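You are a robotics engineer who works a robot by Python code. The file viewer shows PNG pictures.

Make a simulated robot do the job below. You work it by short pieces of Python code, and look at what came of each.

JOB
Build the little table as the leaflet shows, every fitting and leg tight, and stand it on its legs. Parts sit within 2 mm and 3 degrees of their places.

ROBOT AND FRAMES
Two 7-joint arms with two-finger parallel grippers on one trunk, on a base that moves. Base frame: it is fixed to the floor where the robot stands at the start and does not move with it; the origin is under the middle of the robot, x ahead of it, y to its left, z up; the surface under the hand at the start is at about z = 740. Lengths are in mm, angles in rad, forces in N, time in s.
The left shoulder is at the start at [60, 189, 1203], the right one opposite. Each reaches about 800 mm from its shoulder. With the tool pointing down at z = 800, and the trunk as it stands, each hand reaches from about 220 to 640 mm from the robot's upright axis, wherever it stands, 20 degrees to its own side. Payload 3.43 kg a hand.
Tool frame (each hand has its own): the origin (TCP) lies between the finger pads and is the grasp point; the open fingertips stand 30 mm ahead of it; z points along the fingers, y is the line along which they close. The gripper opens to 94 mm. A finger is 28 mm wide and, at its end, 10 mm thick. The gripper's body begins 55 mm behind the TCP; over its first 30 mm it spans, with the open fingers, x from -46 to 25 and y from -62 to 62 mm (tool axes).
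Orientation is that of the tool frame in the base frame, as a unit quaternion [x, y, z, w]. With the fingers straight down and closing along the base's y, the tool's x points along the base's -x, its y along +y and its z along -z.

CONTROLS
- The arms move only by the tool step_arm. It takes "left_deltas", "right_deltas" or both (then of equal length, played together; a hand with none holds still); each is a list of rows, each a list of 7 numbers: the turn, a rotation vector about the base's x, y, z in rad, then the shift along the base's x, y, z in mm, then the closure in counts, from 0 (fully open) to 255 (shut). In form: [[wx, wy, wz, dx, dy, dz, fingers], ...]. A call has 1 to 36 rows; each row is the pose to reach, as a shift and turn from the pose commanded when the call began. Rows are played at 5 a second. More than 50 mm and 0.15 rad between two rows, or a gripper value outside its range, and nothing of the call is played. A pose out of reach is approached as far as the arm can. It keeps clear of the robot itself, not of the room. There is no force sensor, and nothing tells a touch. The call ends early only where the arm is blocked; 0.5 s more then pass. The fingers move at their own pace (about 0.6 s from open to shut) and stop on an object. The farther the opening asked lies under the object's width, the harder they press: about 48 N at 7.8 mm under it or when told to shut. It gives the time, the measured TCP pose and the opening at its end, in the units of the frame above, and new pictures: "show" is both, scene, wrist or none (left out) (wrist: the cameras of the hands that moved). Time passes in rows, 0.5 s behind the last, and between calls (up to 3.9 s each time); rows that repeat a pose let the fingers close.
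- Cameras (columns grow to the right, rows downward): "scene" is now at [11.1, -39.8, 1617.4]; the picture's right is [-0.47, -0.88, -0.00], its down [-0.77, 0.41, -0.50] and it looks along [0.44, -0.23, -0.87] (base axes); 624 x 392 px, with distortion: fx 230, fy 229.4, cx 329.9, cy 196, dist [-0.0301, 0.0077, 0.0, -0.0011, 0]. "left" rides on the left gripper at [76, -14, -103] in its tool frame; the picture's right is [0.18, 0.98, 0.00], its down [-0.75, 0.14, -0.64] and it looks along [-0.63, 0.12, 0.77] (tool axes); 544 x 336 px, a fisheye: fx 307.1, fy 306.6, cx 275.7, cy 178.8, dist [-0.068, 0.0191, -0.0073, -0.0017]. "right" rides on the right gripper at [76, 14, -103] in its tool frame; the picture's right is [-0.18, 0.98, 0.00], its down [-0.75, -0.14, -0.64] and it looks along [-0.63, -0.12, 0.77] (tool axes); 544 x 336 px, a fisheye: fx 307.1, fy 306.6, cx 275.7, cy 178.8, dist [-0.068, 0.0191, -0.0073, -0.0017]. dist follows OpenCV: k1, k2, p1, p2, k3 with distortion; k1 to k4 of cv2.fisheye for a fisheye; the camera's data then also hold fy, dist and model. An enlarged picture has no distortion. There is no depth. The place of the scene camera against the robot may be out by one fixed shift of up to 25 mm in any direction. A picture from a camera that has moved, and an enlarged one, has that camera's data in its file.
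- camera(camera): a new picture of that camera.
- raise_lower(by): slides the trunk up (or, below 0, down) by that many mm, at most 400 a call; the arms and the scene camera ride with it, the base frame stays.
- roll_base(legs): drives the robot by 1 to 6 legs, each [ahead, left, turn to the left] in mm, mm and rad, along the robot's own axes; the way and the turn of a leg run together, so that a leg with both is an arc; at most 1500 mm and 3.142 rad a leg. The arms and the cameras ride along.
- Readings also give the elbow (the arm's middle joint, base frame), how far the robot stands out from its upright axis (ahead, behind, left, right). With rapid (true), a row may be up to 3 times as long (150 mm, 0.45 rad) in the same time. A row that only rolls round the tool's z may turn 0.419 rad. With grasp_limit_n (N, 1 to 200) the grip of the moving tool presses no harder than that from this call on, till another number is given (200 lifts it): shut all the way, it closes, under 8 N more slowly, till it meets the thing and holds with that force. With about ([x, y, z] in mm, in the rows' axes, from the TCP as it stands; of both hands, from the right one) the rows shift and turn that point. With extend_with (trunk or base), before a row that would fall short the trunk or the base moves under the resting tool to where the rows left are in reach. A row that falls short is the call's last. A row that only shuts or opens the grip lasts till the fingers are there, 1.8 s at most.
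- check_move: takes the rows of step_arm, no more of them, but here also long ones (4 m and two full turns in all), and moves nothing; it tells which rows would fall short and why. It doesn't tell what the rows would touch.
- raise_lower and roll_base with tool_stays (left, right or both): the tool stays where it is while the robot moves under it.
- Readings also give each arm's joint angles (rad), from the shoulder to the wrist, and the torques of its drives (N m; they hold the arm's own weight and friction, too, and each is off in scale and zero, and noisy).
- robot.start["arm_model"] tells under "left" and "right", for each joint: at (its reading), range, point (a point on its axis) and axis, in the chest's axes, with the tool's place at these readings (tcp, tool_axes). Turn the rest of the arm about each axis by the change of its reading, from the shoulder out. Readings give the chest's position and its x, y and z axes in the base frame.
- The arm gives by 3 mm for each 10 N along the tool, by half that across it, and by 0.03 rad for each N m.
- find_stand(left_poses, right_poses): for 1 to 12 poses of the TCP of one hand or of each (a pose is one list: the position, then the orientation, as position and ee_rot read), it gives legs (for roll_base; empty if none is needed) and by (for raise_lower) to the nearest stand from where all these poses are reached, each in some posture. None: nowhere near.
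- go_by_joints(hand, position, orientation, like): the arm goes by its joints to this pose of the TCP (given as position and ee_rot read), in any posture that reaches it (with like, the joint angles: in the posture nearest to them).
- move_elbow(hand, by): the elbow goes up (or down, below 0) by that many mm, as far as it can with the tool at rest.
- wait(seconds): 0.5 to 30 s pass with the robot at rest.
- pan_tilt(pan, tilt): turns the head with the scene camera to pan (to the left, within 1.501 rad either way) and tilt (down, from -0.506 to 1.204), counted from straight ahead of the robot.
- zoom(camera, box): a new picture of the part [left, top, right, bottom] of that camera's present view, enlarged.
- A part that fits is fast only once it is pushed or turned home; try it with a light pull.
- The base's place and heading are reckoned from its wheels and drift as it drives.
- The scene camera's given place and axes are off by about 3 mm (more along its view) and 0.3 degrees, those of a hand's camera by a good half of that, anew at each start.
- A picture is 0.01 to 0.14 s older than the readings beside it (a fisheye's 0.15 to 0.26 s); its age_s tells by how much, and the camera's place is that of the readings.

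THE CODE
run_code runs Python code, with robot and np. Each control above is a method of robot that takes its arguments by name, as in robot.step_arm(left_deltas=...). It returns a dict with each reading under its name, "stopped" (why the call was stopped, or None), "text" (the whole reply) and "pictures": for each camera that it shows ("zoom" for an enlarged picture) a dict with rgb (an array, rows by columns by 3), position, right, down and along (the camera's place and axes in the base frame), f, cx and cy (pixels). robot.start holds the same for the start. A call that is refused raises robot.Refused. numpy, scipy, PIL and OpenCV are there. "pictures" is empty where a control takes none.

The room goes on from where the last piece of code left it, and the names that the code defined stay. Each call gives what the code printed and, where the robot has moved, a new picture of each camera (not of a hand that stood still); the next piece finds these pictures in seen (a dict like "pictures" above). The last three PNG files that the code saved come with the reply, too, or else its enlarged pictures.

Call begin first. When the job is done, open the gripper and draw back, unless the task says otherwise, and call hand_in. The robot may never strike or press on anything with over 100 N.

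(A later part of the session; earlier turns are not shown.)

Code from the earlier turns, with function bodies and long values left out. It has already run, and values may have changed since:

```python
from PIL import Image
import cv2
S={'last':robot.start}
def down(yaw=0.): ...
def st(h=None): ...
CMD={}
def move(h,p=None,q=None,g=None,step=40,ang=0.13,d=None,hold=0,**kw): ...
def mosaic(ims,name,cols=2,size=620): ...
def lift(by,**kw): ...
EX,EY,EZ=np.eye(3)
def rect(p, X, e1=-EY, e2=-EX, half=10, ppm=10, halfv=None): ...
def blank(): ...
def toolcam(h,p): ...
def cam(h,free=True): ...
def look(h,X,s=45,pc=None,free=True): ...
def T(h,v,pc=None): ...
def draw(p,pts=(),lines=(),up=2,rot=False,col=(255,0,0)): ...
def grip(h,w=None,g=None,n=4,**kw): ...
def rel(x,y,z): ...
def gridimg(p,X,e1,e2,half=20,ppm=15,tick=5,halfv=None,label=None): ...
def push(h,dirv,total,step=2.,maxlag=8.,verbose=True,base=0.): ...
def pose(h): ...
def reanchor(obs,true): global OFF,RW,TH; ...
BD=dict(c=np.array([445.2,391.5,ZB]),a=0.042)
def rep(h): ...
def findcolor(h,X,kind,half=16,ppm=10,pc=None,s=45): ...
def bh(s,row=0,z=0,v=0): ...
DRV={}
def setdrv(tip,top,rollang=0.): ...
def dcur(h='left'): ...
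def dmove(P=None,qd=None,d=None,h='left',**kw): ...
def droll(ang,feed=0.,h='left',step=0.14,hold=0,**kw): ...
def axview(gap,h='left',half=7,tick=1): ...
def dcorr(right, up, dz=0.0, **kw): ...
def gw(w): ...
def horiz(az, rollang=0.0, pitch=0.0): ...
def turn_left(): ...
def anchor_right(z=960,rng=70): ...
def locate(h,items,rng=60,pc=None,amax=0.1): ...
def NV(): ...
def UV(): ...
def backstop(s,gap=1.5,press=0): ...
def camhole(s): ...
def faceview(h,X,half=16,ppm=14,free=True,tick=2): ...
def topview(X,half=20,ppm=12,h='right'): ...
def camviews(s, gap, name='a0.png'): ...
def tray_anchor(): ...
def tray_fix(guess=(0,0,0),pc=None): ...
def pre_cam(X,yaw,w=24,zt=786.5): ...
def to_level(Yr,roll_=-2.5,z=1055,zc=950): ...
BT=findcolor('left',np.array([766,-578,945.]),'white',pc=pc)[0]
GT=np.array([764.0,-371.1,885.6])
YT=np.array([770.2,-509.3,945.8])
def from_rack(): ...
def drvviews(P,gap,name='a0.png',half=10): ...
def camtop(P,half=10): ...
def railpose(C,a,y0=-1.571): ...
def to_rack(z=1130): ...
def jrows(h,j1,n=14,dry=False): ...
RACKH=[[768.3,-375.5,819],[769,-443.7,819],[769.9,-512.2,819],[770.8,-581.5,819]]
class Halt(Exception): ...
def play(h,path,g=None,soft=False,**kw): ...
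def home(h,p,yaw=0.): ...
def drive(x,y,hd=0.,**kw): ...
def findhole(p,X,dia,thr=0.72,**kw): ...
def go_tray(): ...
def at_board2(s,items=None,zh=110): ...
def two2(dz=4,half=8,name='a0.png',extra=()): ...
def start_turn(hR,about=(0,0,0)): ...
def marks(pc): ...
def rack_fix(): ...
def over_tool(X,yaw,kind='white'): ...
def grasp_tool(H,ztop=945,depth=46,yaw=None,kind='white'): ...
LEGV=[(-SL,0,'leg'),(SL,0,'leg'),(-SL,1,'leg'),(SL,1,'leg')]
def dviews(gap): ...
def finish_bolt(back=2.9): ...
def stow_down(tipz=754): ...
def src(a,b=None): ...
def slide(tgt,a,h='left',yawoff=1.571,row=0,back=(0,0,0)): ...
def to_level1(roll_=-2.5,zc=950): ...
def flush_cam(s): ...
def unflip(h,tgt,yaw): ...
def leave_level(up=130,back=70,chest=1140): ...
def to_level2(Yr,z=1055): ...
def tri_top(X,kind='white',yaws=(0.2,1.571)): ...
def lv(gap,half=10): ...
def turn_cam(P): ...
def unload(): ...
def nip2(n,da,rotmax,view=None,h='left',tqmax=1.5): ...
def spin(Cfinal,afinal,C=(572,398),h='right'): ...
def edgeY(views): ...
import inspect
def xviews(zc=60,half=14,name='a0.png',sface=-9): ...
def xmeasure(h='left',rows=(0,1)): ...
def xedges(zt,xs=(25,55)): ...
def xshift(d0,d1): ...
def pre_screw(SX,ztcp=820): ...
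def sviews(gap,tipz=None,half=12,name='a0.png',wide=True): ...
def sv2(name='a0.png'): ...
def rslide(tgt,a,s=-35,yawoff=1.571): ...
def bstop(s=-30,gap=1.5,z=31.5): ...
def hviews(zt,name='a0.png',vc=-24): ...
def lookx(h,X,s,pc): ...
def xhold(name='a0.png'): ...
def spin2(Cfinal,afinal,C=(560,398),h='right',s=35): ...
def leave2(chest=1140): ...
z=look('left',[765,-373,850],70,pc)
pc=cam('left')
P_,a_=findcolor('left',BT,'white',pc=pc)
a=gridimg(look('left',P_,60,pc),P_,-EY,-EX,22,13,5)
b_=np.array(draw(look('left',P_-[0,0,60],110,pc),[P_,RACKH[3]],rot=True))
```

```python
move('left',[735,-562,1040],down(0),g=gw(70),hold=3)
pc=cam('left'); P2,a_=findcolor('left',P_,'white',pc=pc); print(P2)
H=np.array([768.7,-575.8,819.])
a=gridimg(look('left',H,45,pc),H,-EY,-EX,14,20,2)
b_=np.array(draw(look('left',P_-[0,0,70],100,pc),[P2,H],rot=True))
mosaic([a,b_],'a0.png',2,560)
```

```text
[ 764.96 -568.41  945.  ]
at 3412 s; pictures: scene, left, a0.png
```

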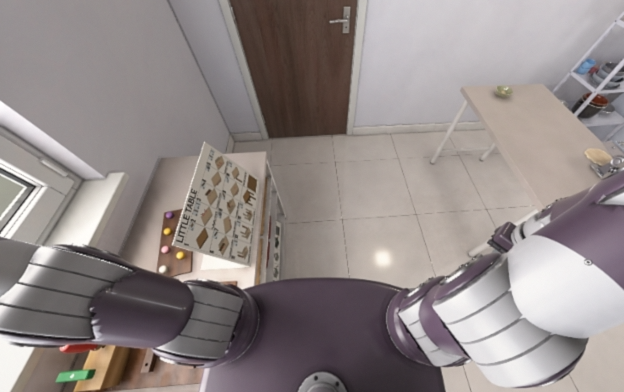

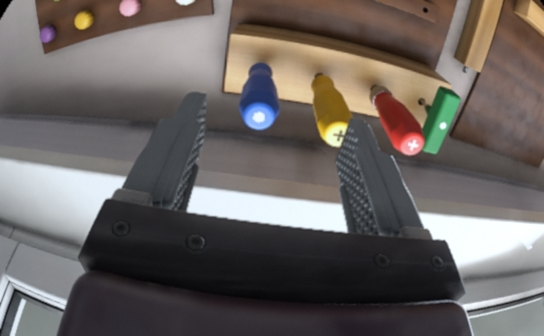

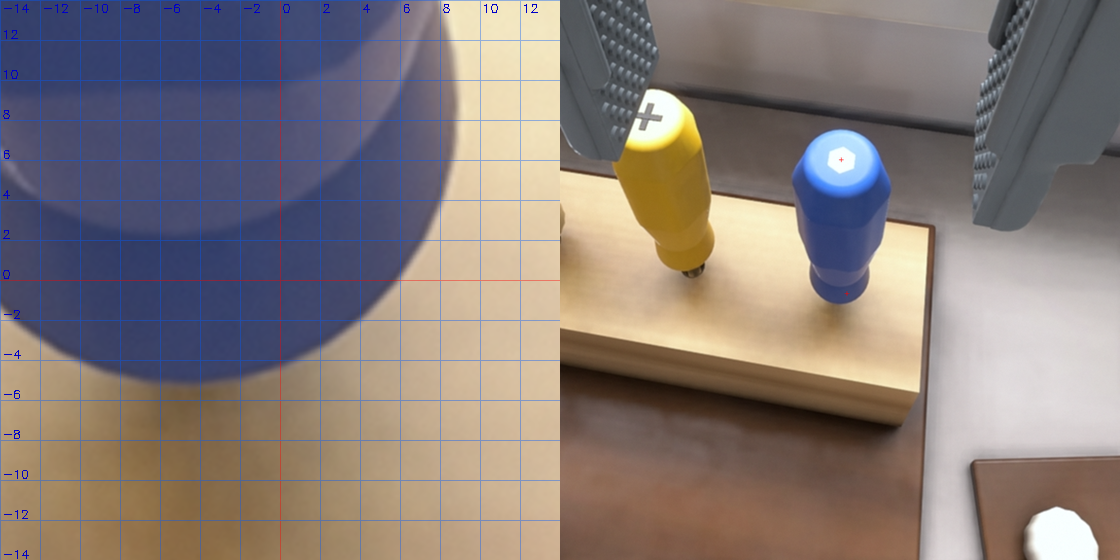

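```python
over_tool([764.6,-568.3,945],1.571)
w=grasp_tool([766.8,-572.8,819],depth=47,yaw=1.571); print(w)
z=toolcam('left',look('left',T('left',[0,0,120]),50))
a=gridimg(z,[0,0,144],-EY,EX,12,20,2); c=np.array(draw(z,[[0,0,zz] for zz in (80,100,120,140)],rot=True))
mosaic([a,c],'a0.png',2,480)
```

```text
centre err [-2.06  1.26] ang 0.073
centre err [-0.2   0.09] ang -0.203
top [ 762.58 -566.86  945.  ] axis [ 0.03 -0.05 -1.  ]
p [ 763.6 -570.8  897.3] err [-0.4 -1.6 -0.8] rot(tool) [-6. -3. -1.] j7 1.733 tq7 0.0 w 50.0
p [ 763.7 -570.9  897.3] err [-0.2 -1.7 -0.8] rot(tool) [ 5. -3.  2.] j7 1.737 tq7 -0.02 w 26.7
p [ 760.3 -565.2  982.8] err [-0.8 -0.  -0.1] rot(tool) [-3. -1.  2.] j7 1.733 tq7 -0.02 w 26.7
26.7
at 3424 s; pictures: scene, left, a0.png
```

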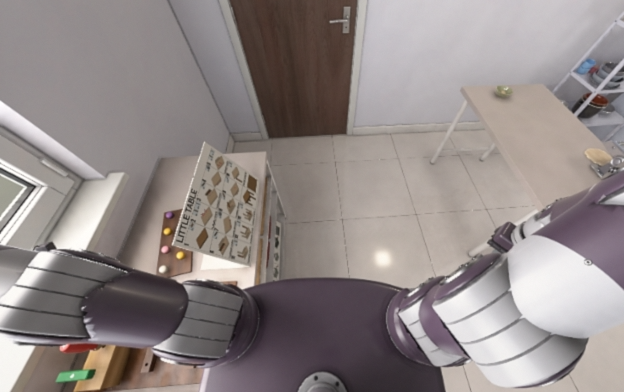

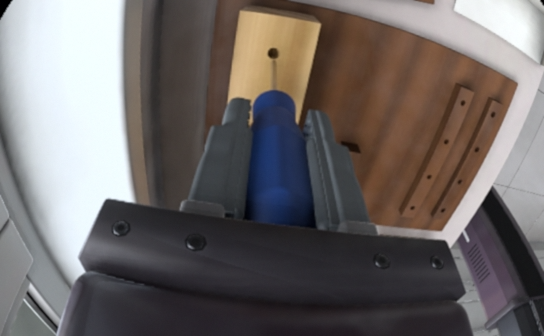

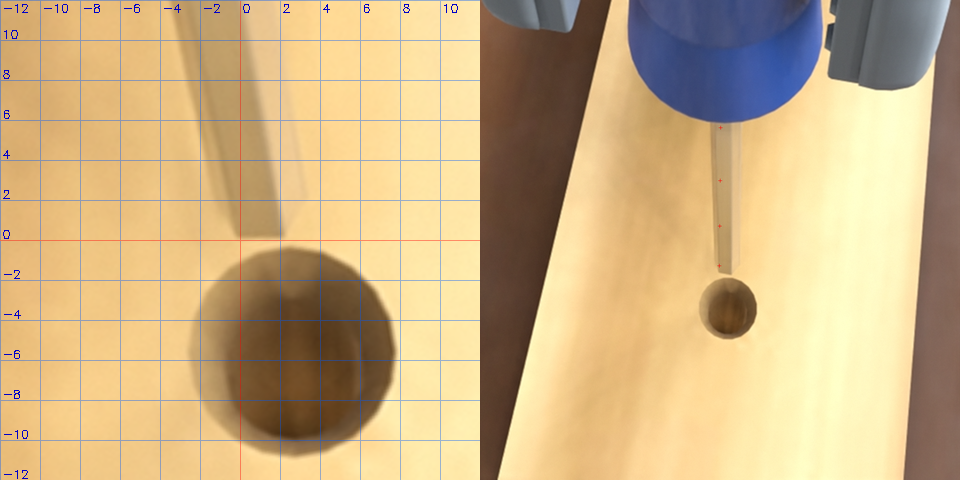

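```python
setdrv([-2.0,-1.0,143.5],[0,0,-47])
move('left',d=[0,0,40],step=20); from_rack()
import linecache
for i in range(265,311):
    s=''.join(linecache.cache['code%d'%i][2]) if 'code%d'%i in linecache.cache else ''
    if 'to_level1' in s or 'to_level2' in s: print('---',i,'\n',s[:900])
st(); blank()
```

```text
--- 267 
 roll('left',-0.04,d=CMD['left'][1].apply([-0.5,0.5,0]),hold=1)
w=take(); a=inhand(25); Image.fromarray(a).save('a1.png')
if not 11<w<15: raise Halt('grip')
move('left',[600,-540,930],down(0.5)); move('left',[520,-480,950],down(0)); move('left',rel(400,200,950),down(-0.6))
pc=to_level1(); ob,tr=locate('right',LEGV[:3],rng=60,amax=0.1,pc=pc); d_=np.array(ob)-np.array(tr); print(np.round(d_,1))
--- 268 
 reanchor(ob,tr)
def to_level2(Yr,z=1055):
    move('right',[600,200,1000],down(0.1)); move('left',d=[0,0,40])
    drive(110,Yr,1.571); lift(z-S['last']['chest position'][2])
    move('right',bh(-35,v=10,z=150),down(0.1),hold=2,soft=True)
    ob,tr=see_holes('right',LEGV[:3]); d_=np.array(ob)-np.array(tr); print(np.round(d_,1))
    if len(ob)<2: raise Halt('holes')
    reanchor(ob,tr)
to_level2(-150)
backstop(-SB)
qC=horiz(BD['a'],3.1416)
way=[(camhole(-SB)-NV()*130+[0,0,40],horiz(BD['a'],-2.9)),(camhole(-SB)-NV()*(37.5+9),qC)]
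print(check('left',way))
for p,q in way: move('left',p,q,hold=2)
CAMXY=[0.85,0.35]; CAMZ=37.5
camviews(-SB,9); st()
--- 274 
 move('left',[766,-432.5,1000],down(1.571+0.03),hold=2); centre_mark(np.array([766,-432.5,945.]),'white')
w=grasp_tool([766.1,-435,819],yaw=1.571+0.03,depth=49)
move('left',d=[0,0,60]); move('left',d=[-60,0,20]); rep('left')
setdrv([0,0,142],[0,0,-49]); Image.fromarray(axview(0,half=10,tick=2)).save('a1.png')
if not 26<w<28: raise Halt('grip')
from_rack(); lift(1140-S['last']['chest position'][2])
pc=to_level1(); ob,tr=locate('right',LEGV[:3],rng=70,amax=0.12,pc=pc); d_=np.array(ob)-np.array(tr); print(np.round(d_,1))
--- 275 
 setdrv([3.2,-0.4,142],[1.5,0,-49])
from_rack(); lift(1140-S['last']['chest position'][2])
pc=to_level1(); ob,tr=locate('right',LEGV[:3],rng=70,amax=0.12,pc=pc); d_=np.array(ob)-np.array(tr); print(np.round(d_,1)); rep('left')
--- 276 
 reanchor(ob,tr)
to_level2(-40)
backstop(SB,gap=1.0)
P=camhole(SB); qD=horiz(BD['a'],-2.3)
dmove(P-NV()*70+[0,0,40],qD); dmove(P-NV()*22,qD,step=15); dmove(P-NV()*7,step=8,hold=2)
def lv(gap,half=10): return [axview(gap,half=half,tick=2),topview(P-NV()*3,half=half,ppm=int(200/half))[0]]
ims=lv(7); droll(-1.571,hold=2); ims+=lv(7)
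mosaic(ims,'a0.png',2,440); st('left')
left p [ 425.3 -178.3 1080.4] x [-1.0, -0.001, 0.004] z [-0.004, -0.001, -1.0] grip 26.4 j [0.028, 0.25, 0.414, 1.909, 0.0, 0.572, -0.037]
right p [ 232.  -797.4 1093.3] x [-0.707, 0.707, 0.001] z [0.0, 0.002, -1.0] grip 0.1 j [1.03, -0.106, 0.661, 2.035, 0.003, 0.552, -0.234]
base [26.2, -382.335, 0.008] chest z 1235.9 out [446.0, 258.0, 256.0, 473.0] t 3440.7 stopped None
at 3441 s; pictures: scene, right, left, n.png
```

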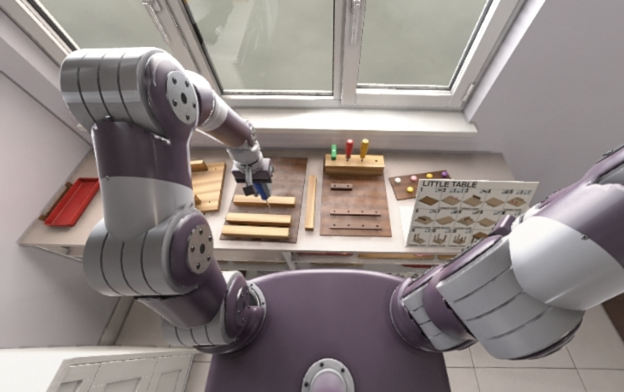

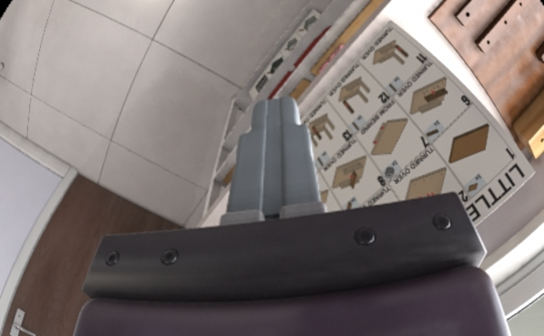

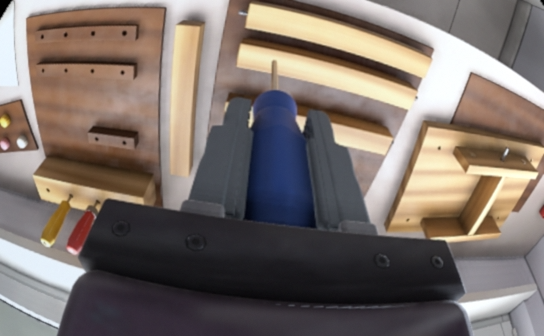

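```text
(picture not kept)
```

```python
lift(1140-S['last']['chest position'][2])
pc=to_level1(); ob,tr=locate('right',LEGV[:3],rng=70,amax=0.12,pc=pc); d_=np.array(ob)-np.array(tr); print(np.round(d_,1)); rep('left')
Image.fromarray(gridimg(pc,bh(0,0.5),-UV(),-NV(),240,2.3,20,halfv=180)).save('a0.png')
```

```text
flip to [ 19. 222. 960.] [-0.38  0.31  0.8   2.08  0.   -1.11 -1.53] 0.0
every row is in reach
[-0.658, 0.719, 0.972, 1.473, -0.548, -1.593, -2.513]
coarse 105 -0.072 [ 27.5 -30.    0. ] 3 fine
[[ 23.6 -28.2   0. ]
 [ 39.2 -26.2   0. ]
 [ 25.1 -38.3   0. ]]
p [259.1 214.5 939.7] err [-0.  -0.1  0. ] rot(tool) [-3. -1.  0.] j7 -2.513 tq7 -0.01 w 26.4
at 3461 s; pictures: scene, right, left, n.png, a0.png
```

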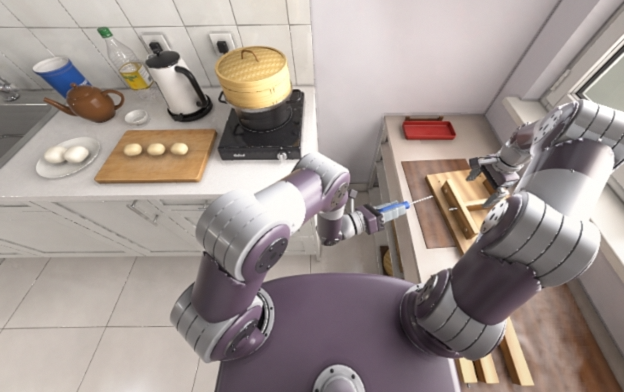

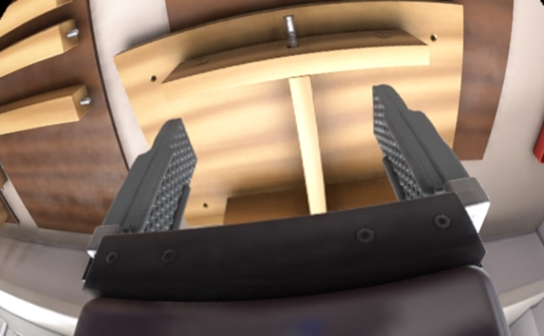

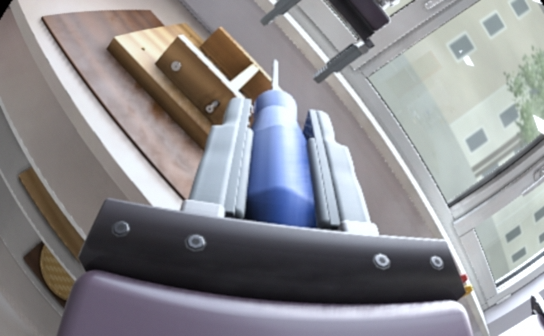

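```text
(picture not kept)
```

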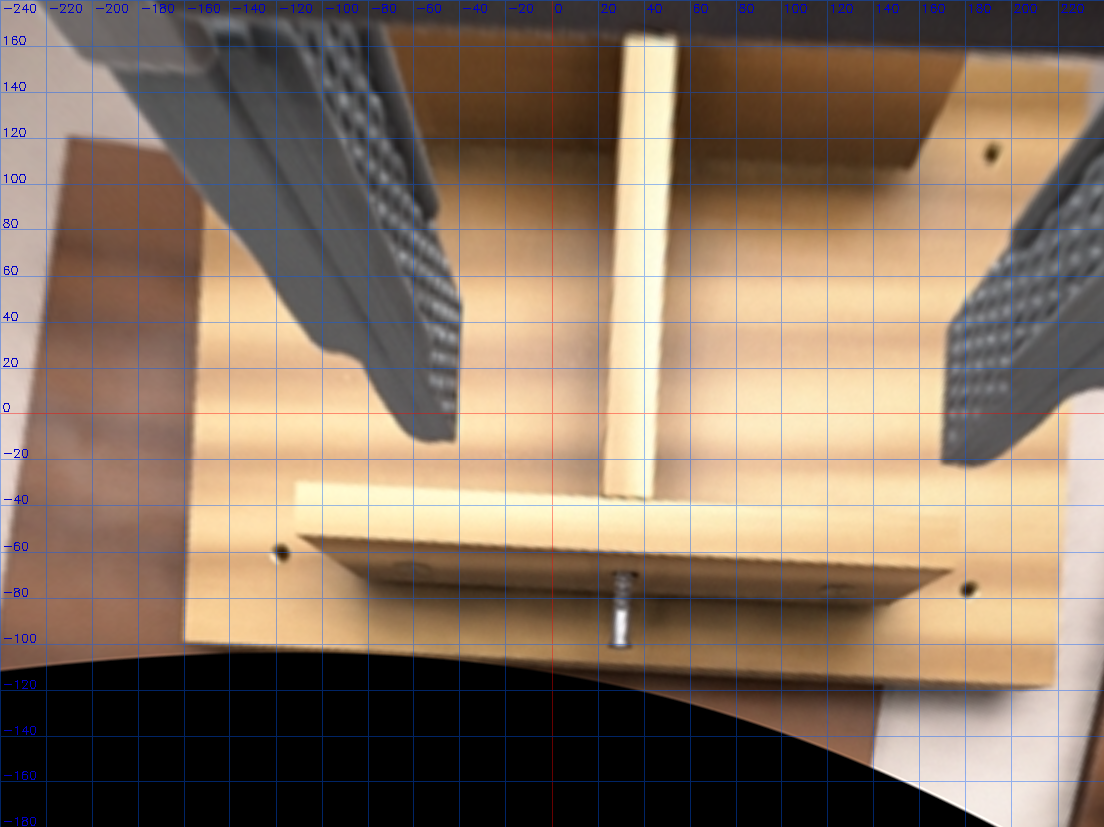

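```python
reanchor(ob,tr)
to_level2(-80); st()
XG=bh(0,v=26.5,z=48)
move('right',XG+NV()*8+[0,0,70],down(BD['a']),g=gw(42),hold=1); move('right',XG+NV()*8,step=12); move('right',XG,step=4,hold=3); rep('right'); xhold();
```

```text
reanchor: angle 0.0526 shift [-29.3  30.9] res 0.25 base [  51.59 -131.12    1.56]
[[-1.9 -1.5  0. ]
 [-2.1 -2.1  0. ]]
reanchor: angle 0.0026 shift [2.  1.8] res 0.14 base [109.17 -82.59   1.58]
left p [288.6 283.2 888.3] x [-0.213, 0.559, 0.801] z [0.935, 0.355, 0.001] grip 26.4 j [-0.653, 0.581, 0.965, 1.569, -0.56, -1.552, -2.487]
right p [547.2 275.4 921.7] x [-0.995, -0.098, 0.002] z [-0.003, 0.001, -1.0] grip 94.1 j [0.705, 0.23, 0.546, 1.613, 0.003, 0.75, 0.77]
base [109.168, -82.593, 1.577] chest z 1058.2 out [416.0, 240.0, 279.0, 492.0] t 3468.4 stopped None
p [555.4 310.1 816.8] err [ 0.5 -0.1 -2.4] rot(tool) [0. 2. 1.] j7 0.766 tq7 -0.1 w 42.0
at 3472 s; pictures: scene, right, left, a0.png
```

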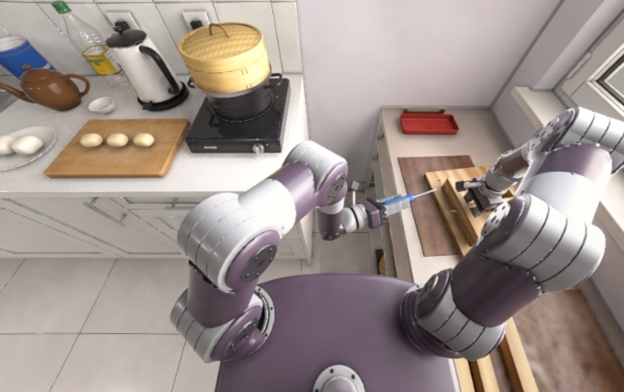

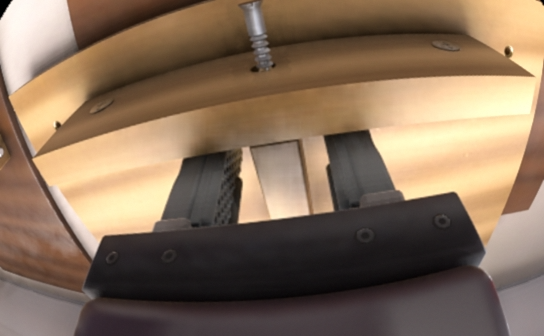

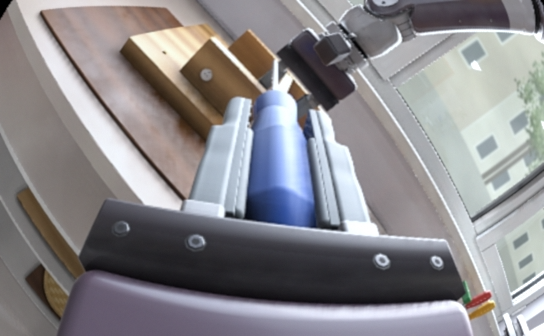

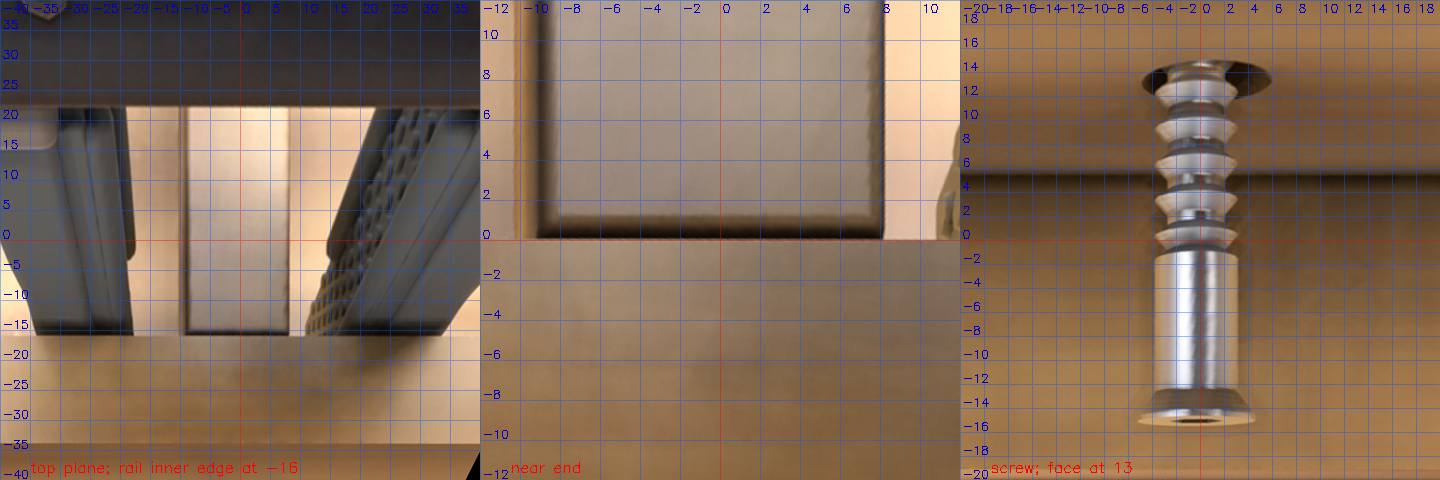

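```python
print(grip('right',g=255,n=6)); rep('right')
PROT=28.5
def headP(): return bh(-0.5,v=-9-PROT,z=29.8)
qD=horiz(BD['a'],-2.6); P=headP()
dmove(P-NV()*45+[0,0,40],qD); dmove(P-NV()*20,qD,step=15); dmove(P-NV()*6,step=8,hold=3); rep('left')
def dv(gap,half=8):
    X=headP()-NV()*2; zr=lookx('right',X,60,cam('right',free=False))
    return [axview(gap,half=half,tick=1),gridimg(zr,X,-UV(),-NV(),half,int(200/half),1,label='top; head at +2')]
ims=dv(6); droll(-2.6,hold=4); ims+=dv(6)
mosaic(ims,'a0.png',2,500); st('left')
```

```text
21.9
p [554.2 310.6 817.4] err [-0.7  0.3 -1.8] rot(tool) [3. 4. 1.] j7 0.766 tq7 -0.01 w 21.9
p [344.  278.2 801.1] err [ 0.4 -1.1 -0.4] rot(tool) [ 2. -1.  2.] j7 -2.515 tq7 -0.04 w 26.4
left p [343.5 278.6 800.2] x [-0.016, 0.002, -1.0] z [0.989, 0.15, -0.015] grip 26.4 j [-0.691, 1.086, 0.644, 1.342, -0.737, -1.506, 0.042]
at 3482 s; pictures: scene, right, left, a0.png
```

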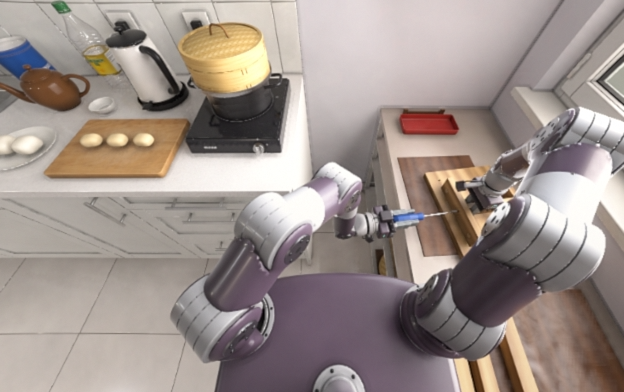

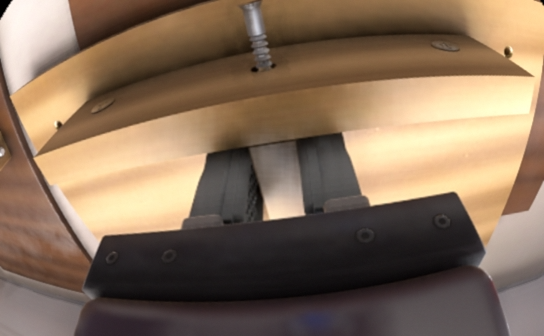

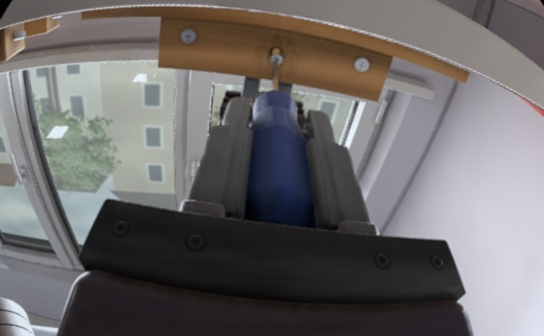

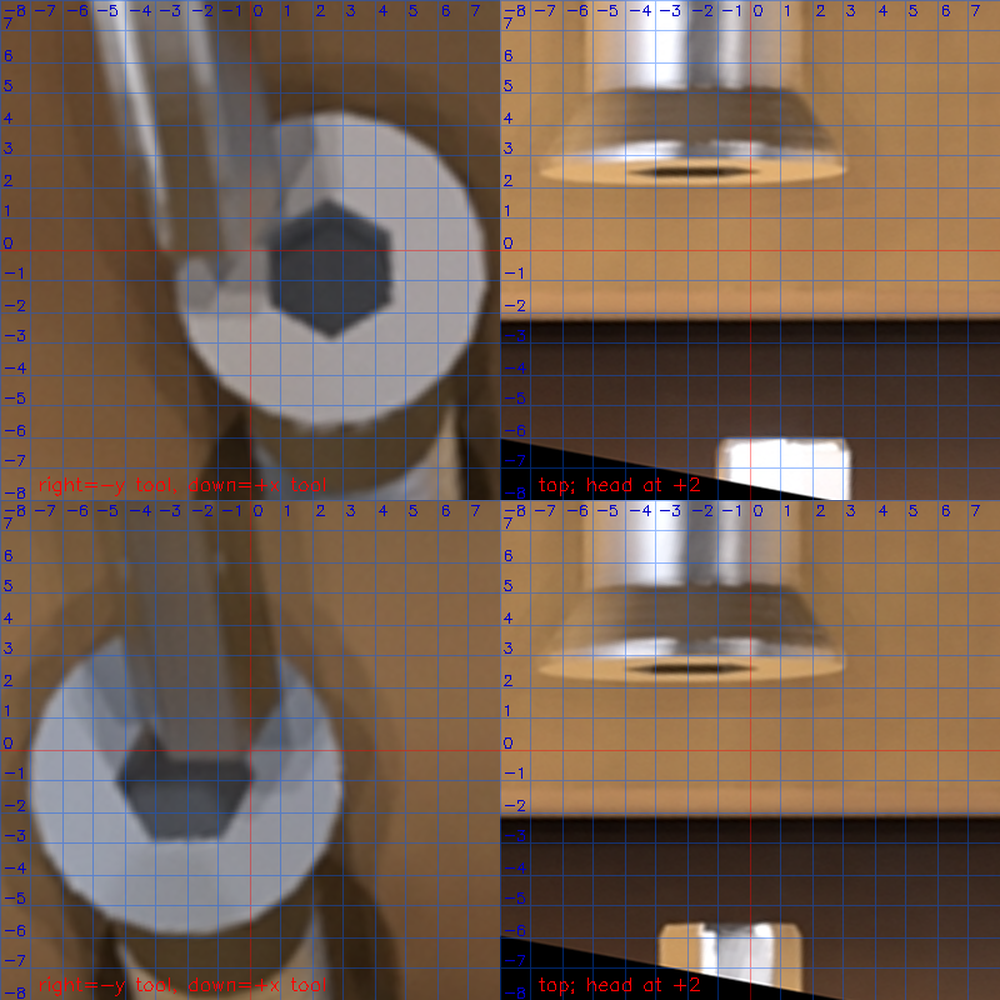

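```python
P0,q0=dcur(); setdrv([-1.05,-0.1,141.3],[0,0,-47])
P=bh(1.3,v=-9-28.0,z=29.8)
def headP(): return P
dmove(P-NV()*14,horiz(BD['a'],0.0)); droll(-2.094,hold=4); rep('left')
def axr(gap,half=8,ppm=25,h='left',z=None):
    ax=DRV['R'].apply([0,0,1]); X=DRV['tip']+ax*gap; e=DRV['R'].as_matrix()
    z=z or toolcam(h,look(h,T(h,X),45,free=False)); return rect(z,X,-e[:,1],e[:,0],half,ppm),z
ims=dv(14); ims.append(axview(0,half=8,tick=1)); ims+=xhold(None)[2:]
mosaic(ims,'a0.png',2,500)
```

```text
p [339.1 280.5 800.5] err [ 0.8  0.5 -0.6] rot(tool) [-0.  3. -1.] j7 2.115 tq7 -0.07 w 26.4
at 3486 s; pictures: scene, left, a0.png
```

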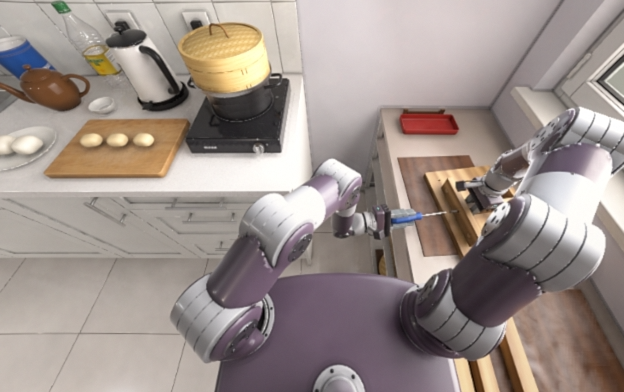

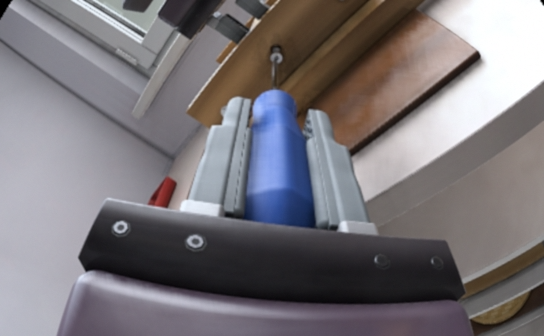

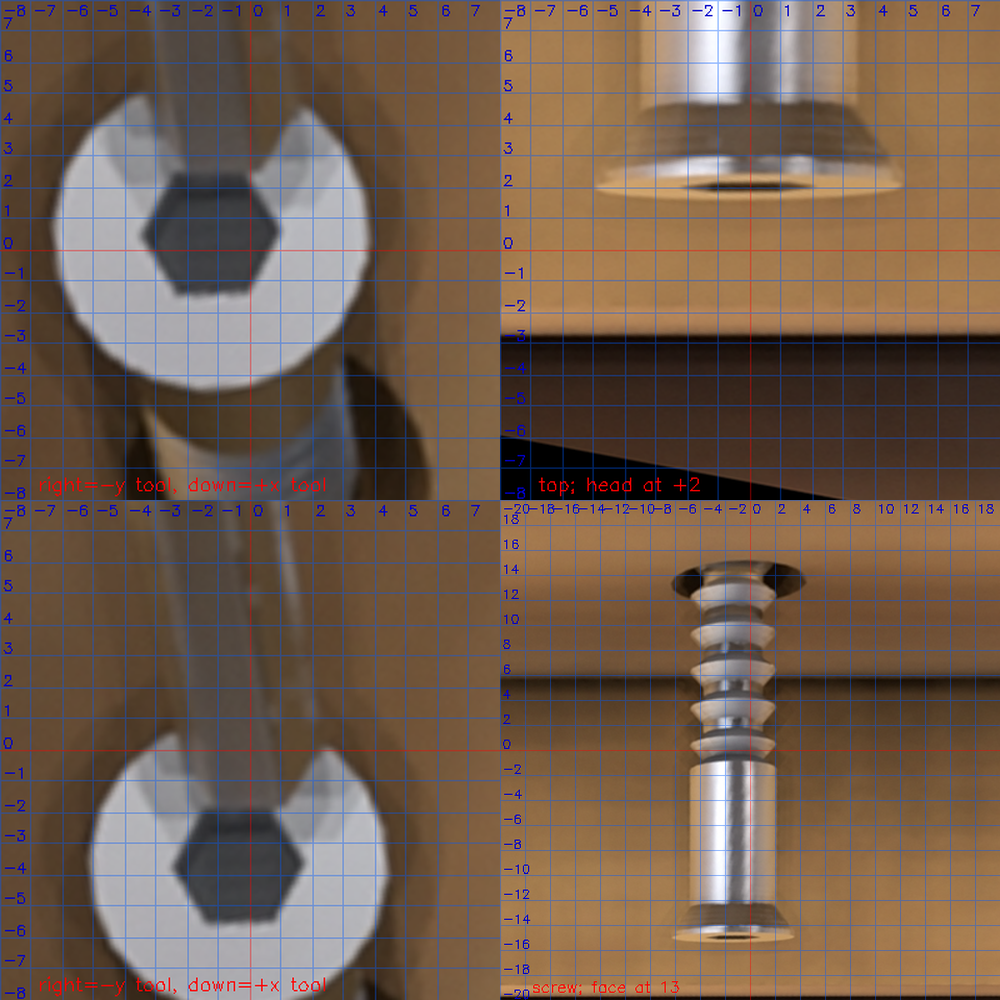

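```python
dcorr(-1.2,0.5,11.5,step=5); move('left',hold=2); rep('left')
ims=dv(2.2); mosaic(ims,'a0.png',2,500)
```

```text
p [349.2 281.8 799.7] err [-0.4  0.3 -0.1] rot(tool) [-0.  3. -1.] j7 2.135 tq7 0.01 w 26.4
at 3488 s; pictures: scene, left, a0.png
```

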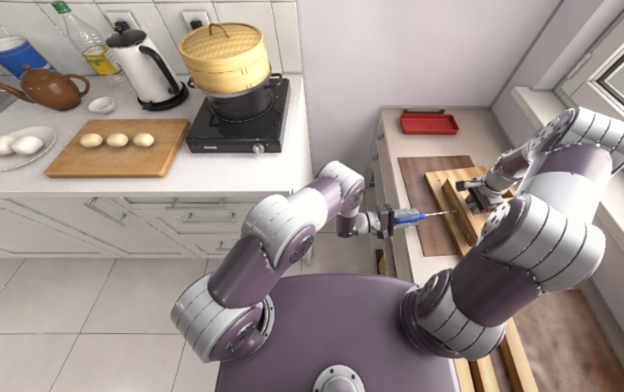

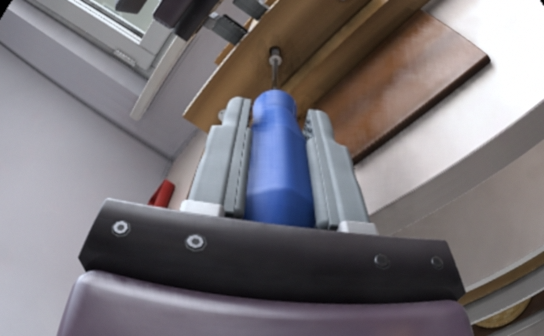

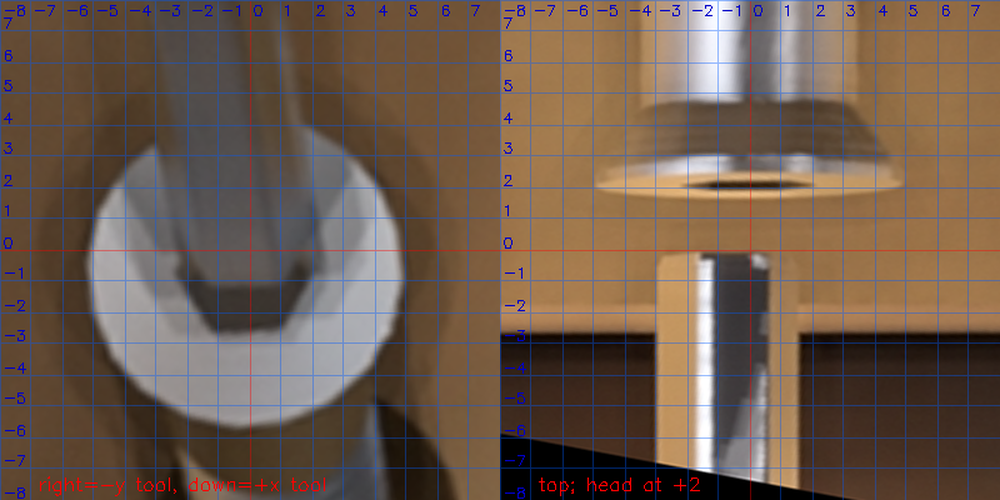

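```python
dcorr(0.0,-0.8,1.0,step=5); move('left',hold=1); rep('left'); ims=dv(1.2)
l=push('left',NV(),6,step=1.0,maxlag=2.5); ims+=dv(-2.5); mosaic(ims,'a0.png',2,500)
```

```text
p [350.4 281.7 800.3] err [-0.3  0.7  0.1] rot(tool) [-0.  3. -1.] j7 2.135 tq7 0.04 w 26.4
cmd [351.7 281.1 800.2] lag 0.3 err [-0.3 -0.1 -1.2] rot [-1. -2. -3.] tq [-0.66, -11.93, -8.97, -2.42] 26.4
cmd [352.7 281.2 800.2] lag 0.4 err [-0.3 -0.3  1.2] rot [-1. -0. -2.] tq [-0.93, -12.73, -8.34, -1.81] 26.4
cmd [353.7 281.4 800.2] lag -0.3 err [ 0.4 -1.   0.3] rot [-1. -0. -2.] tq [-0.87, -12.26, -8.6, -1.96] 26.4
cmd [354.7 281.5 800.2] lag 1.6 err [-1.5 -1.  -0.4] rot [-0. -3. -0.] tq [-0.77, -12.24, -8.52, -2.01] 26.4
cmd [355.7 281.7 800.2] lag 0.6 err [-0.5 -0.9 -0. ] rot [-1. -0. -2.] tq [0.05, -12.81, -8.86, -1.88] 26.4
cmd [356.7 281.8 800.2] lag 2.1 err [-2.  -0.7  0.3] rot [-1. -2. -3.] tq [-1.97, -12.62, -10.32, -2.86] 26.4
at 3492 s; pictures: scene, left, a0.png
```

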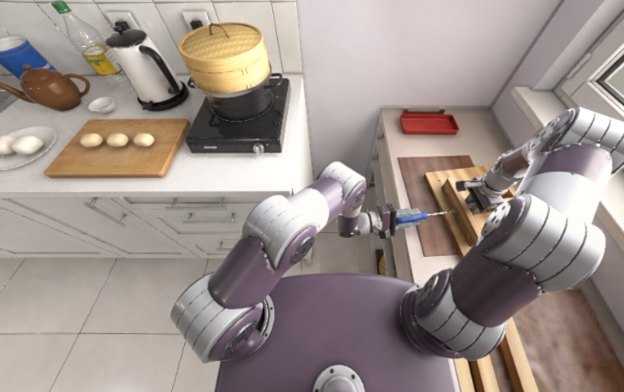

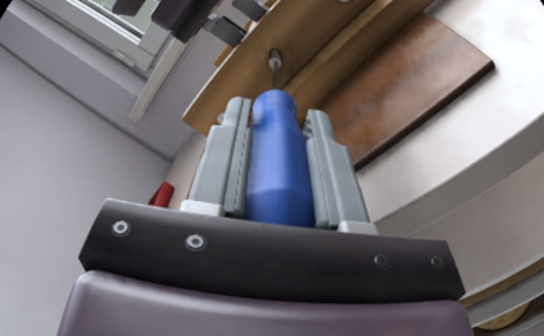

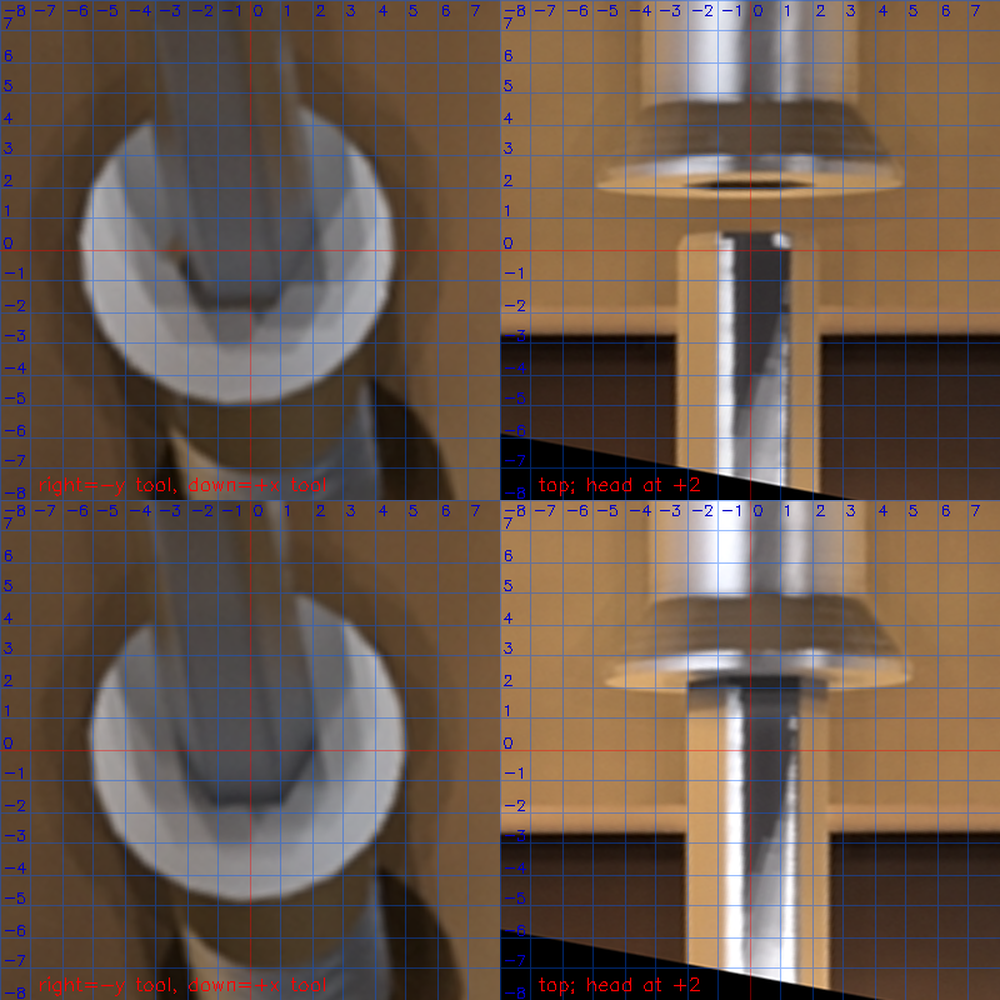

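```python
def dstat():
    r=S['last']; rv=-(CMD['left'][1].inv()*pose('left')[1]).as_rotvec()[2]*1000; lag=(CMD['left'][0]-pose('left')[0])@NV()
    return dict(tq=r['left_joint torques'][6],rot=round(float(rv)),lag=round(float(lag),1),w=r['left_grip_width'],j7=r['left_joint angles'][6],rw=r['right_grip_width'])
dmove(d=NV()*1.0); ims=[]
for a_ in (0.3,0.7,1.2,1.25,1.28):
    droll(a_,a_*3/(2*np.pi),hold=2); s_=dstat(); print(s_)
    if abs(s_['tq'])>1.0: break
move('left',hold=2)
ims=dv(-2.8)+xhold(None)[1:]; mosaic(ims,'a0.png',2,500)
```

```text
{'tq': -0.23, 'rot': 4, 'lag': 2.6, 'w': 26.4, 'j7': 1.848, 'rw': 21.5}
{'tq': -0.18, 'rot': 8, 'lag': 2.5, 'w': 26.4, 'j7': 1.162, 'rw': 21.5}
{'tq': -0.23, 'rot': 6, 'lag': 2.6, 'w': 26.4, 'j7': -0.031, 'rw': 21.5}
{'tq': -0.29, 'rot': 11, 'lag': 3.4, 'w': 26.4, 'j7': -1.26, 'rw': 21.5}
{'tq': -0.27, 'rot': 7, 'lag': 2.6, 'w': 26.4, 'j7': -2.515, 'rw': 21.5}
at 3503 s; pictures: scene, left, a0.png
```

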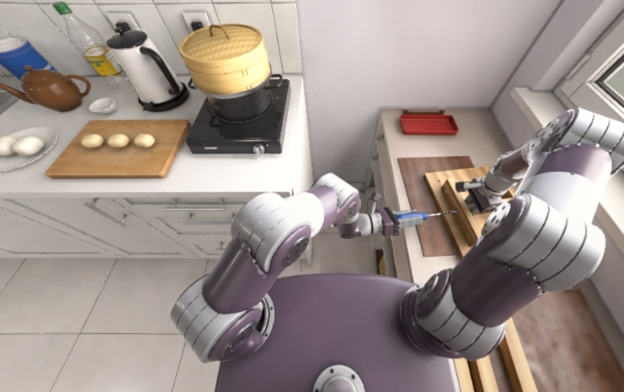

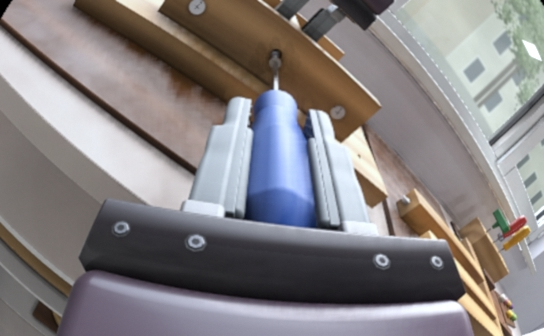

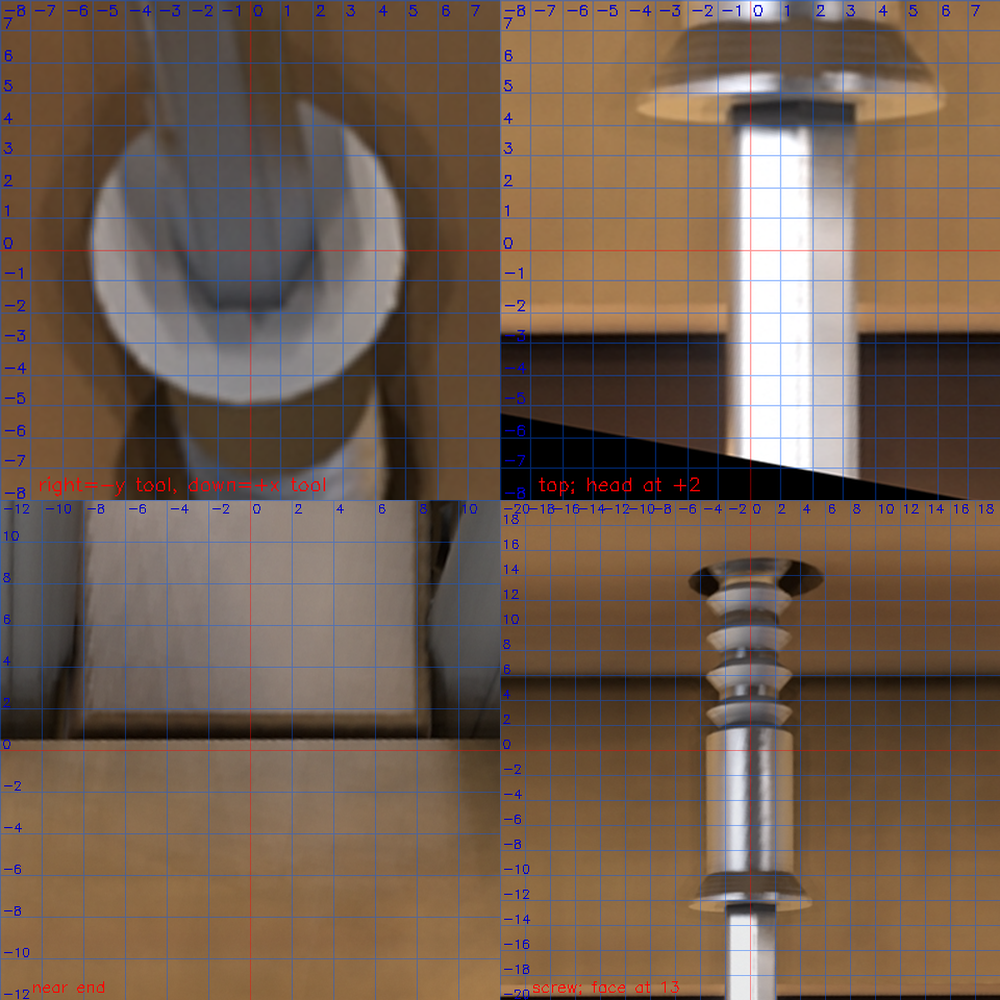

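```python
def findhead(gap,half=9,ppm=20,rng=3.4):
    im,z=axr(gap,half,ppm); g=cv2.GaussianBlur(im[...,2].astype(np.float32),(0,0),1.6); g=np.log(g+8)
    n=int(rng*ppm); c=half*ppm; K=np.zeros((int(5.6*ppm)*2+1,)*2,np.float32); k0=K.shape[0]//2
    gy,gx=np.gradient(g); acc=np.zeros((2*n,2*n),np.float32); th=np.radians(np.arange(-25,206,4))
    for t_ in th:
        dx,dy=np.cos(t_),np.sin(t_); d=np.clip(-(gx*dx+gy*dy),-0.02,0.06)
        M=np.float32([[1,0,c-n+4.97*ppm*dx],[0,1,c-n+4.97*ppm*dy]]); acc+=cv2.warpAffine(d,M,(2*n,2*n),flags=cv2.INTER_LINEAR|cv2.WARP_INVERSE_MAP)
    i,j=np.unravel_index(acc.argmax(),acc.shape); sc=acc.max()/len(th)/0.06
    r_,u_=(j-n+0.5)/ppm,-(i-n+0.5)/ppm
    o=im.copy(); cv2.circle(o,(int(c-n+j),int(c-n+i)),int(4.97*ppm),(255,0,0),1); cv2.drawMarker(o,(c,c),(0,255,0),cv2.MARKER_CROSS,12,1)
    cv2.putText(o,'g%.1f r%.2f u%.2f s%.2f'%(gap,r_,u_,sc),(4,16),0,0.5,(255,255,255),1)
    return r_,u_,sc,o
def tipN(): p,q=pose('left'); return (p+q.apply(DRV['tip']))@NV()
SEAT=2.9; HS={}
def reseat(back=5.236,log=None,tol=0.33):
    log=[] if log is None else log
    r_,u_,sc,o=findhead(-SEAT); log.append(o)
    if sc<0.35 or np.hypot(r_,u_)>2.2: raise Halt('head not clear when seated')
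    P0,q0=dcur(); t0=tipN(); lag=P0@NV()-t0; droll(-0.012)
    DRV['tip']=DRV['tip']+np.array([-u_,-r_,0]); headN=t0-SEAT-0.25
    dmove(d=-NV()*(lag+SEAT+4.5),step=4)
    droll(-(back-0.012)/2,step=0.2); droll(-(back-0.012)/2,step=0.2,hold=4)
    for k in range(6):
        gap=headN-tipN(); r_,u_,sc,o=findhead(gap); 
        if sc<0.35: log.append(o); raise Halt('head not clear')
        if k and np.hypot(r_,u_)<tol: break
        dcorr(r_*0.8,u_*0.8,(gap-1.8) if k==0 else float(np.clip(gap-1.8,-0.4,0.4))*(abs(gap-1.8)>0.9),step=4)
    log.append(o); print('aligned after',k,'r %.2f u %.2f gap %.1f'%(r_,u_,gap),'tip',DRV['tip'].round(2),end=' | ')
    dmove(d=NV()*(gap+SEAT+2.6),step=1.5,hold=2)
    depth=tipN()-headN; r_,u_,sc,o=findhead(-SEAT); log.append(o)
    print('depth %.1f seated view r %.2f u %.2f'%(depth,r_,u_))
    return depth,r_,u_
log=[]; out=reseat(log=log); mosaic(log+dv(-2.9)[1:],'a0.png',4,360); print(dstat())
```

```text
aligned after 1 r 0.12 u -0.03 gap 1.1 tip [ -1.12  -0.03 141.3 ] | depth 3.3 seated view r -0.03 u 0.03
{'tq': -0.2, 'rot': 4, 'lag': 1.9, 'w': 26.4, 'j7': 2.653, 'rw': 21.5}
at 3514 s; pictures: scene, left, a0.png
```

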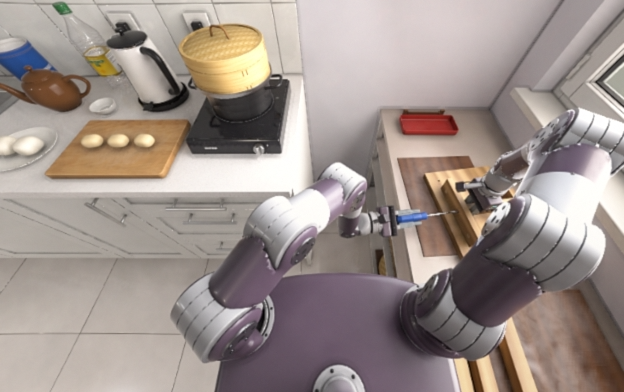

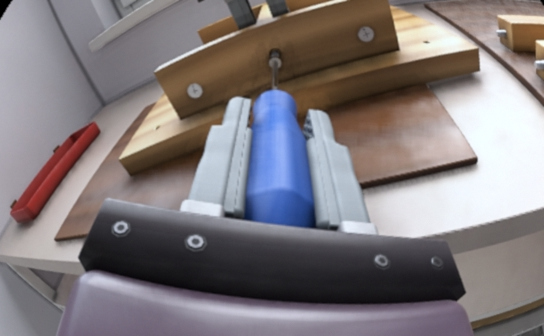

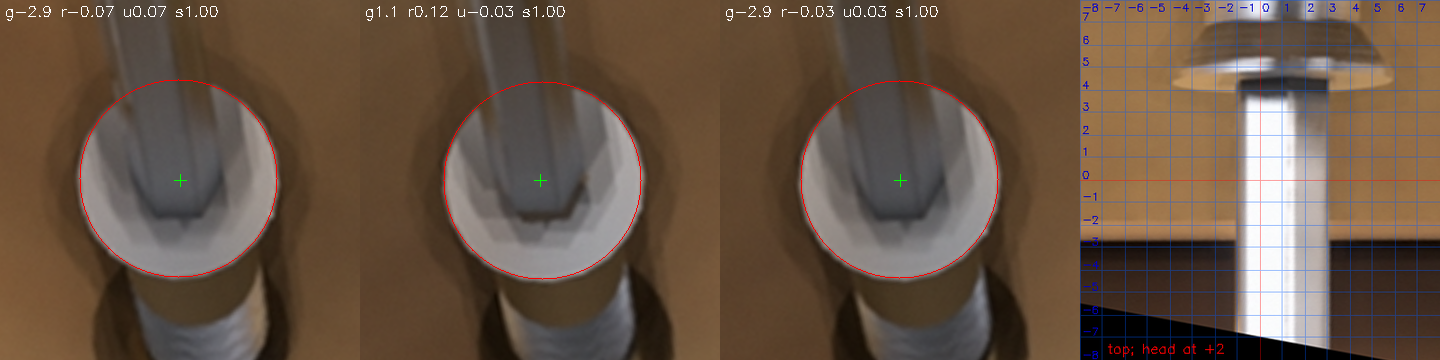

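```python
exec(inspect.getsource(findhead).replace('-0.02,0.06','-0.02,0.16').replace('/0.06','/0.16').replace("4.97","5.0"))
def dstroke(ang=5.236,parts=4,tqmax=0.75,lag=2.8):
    s_=dstat(); dmove(d=NV()*float(np.clip(lag-s_['lag'],-1.5,1.5))); out=[]
    for i in range(parts):
        droll(ang/parts,ang/parts*3/(2*np.pi),hold=1 if i<parts-1 else 4); s_=dstat(); out.append((s_['tq'],s_['rot'],s_['lag']))
        if abs(s_['tq'])>tqmax or s_['w']>27.2: print(out,s_); raise Halt('torque')
    print(out,s_['w'],s_['rw'])
def prot(name=None,vc=-20):
    X=bh(0,v=vc,z=30); z=lookx('right',X,70,cam('right',free=False)); return gridimg(z,X,-UV(),-NV(),18,10,2,label='face at %d'%(-9-vc))
def cycles(n,**kw):
    global log
    log=[]
    try:
        for c_ in range(n):
            dstroke(**kw); lg=[]
            try: d_,r_,u_=reseat(log=lg)
            finally: log+=lg[1:]+[prot()]
            if d_<1.8 or u_<-0.55: raise Halt('not seated')
    finally: mosaic(log or [prot()],'a0.png',6,250)
cycles(4)
```

```text
[(-0.28, 12, 3.2), (-0.33, 11, 1.6), (-0.39, 13, 1.8), (-0.39, 12, 2.7)] 26.4 21.5
aligned after 3 r -0.12 u 0.03 gap 2.2 tip [ -1.1    0.05 141.3 ] | depth 5.0 seated view r 0.03 u -0.03
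[(-0.33, 13, 3.6), (-0.43, 12, 4.3), (-0.45, 14, 3.9), (-0.46, 15, 3.7)] 26.4 21.5
aligned after 5 r 0.33 u -0.88 gap 1.9 tip [ -1.08   0.02 141.3 ] | depth 2.5 seated view r 0.03 u -0.07
[(-0.53, 21, 1.8), (-0.41, 16, 2.1), (-0.62, 20, 2.2), (-0.53, 17, 2.6)] 26.4 21.5
aligned after 5 r -0.07 u -0.42 gap 1.7 tip [ -1.05   0.1  141.3 ] | depth 4.0 seated view r 0.07 u -0.07
[(-0.58, 17, 4.1), (-0.6, 17, 3.5), (-0.66, 23, 3.4), (-0.66, 21, 4.3)] 26.4 21.7
aligned after 5 r 0.47 u 0.03 gap 1.0 tip [ -0.98   0.02 141.3 ] | depth 2.5 seated view r -0.03 u -0.17
at 3612 s; pictures: scene, left, a0.png
```

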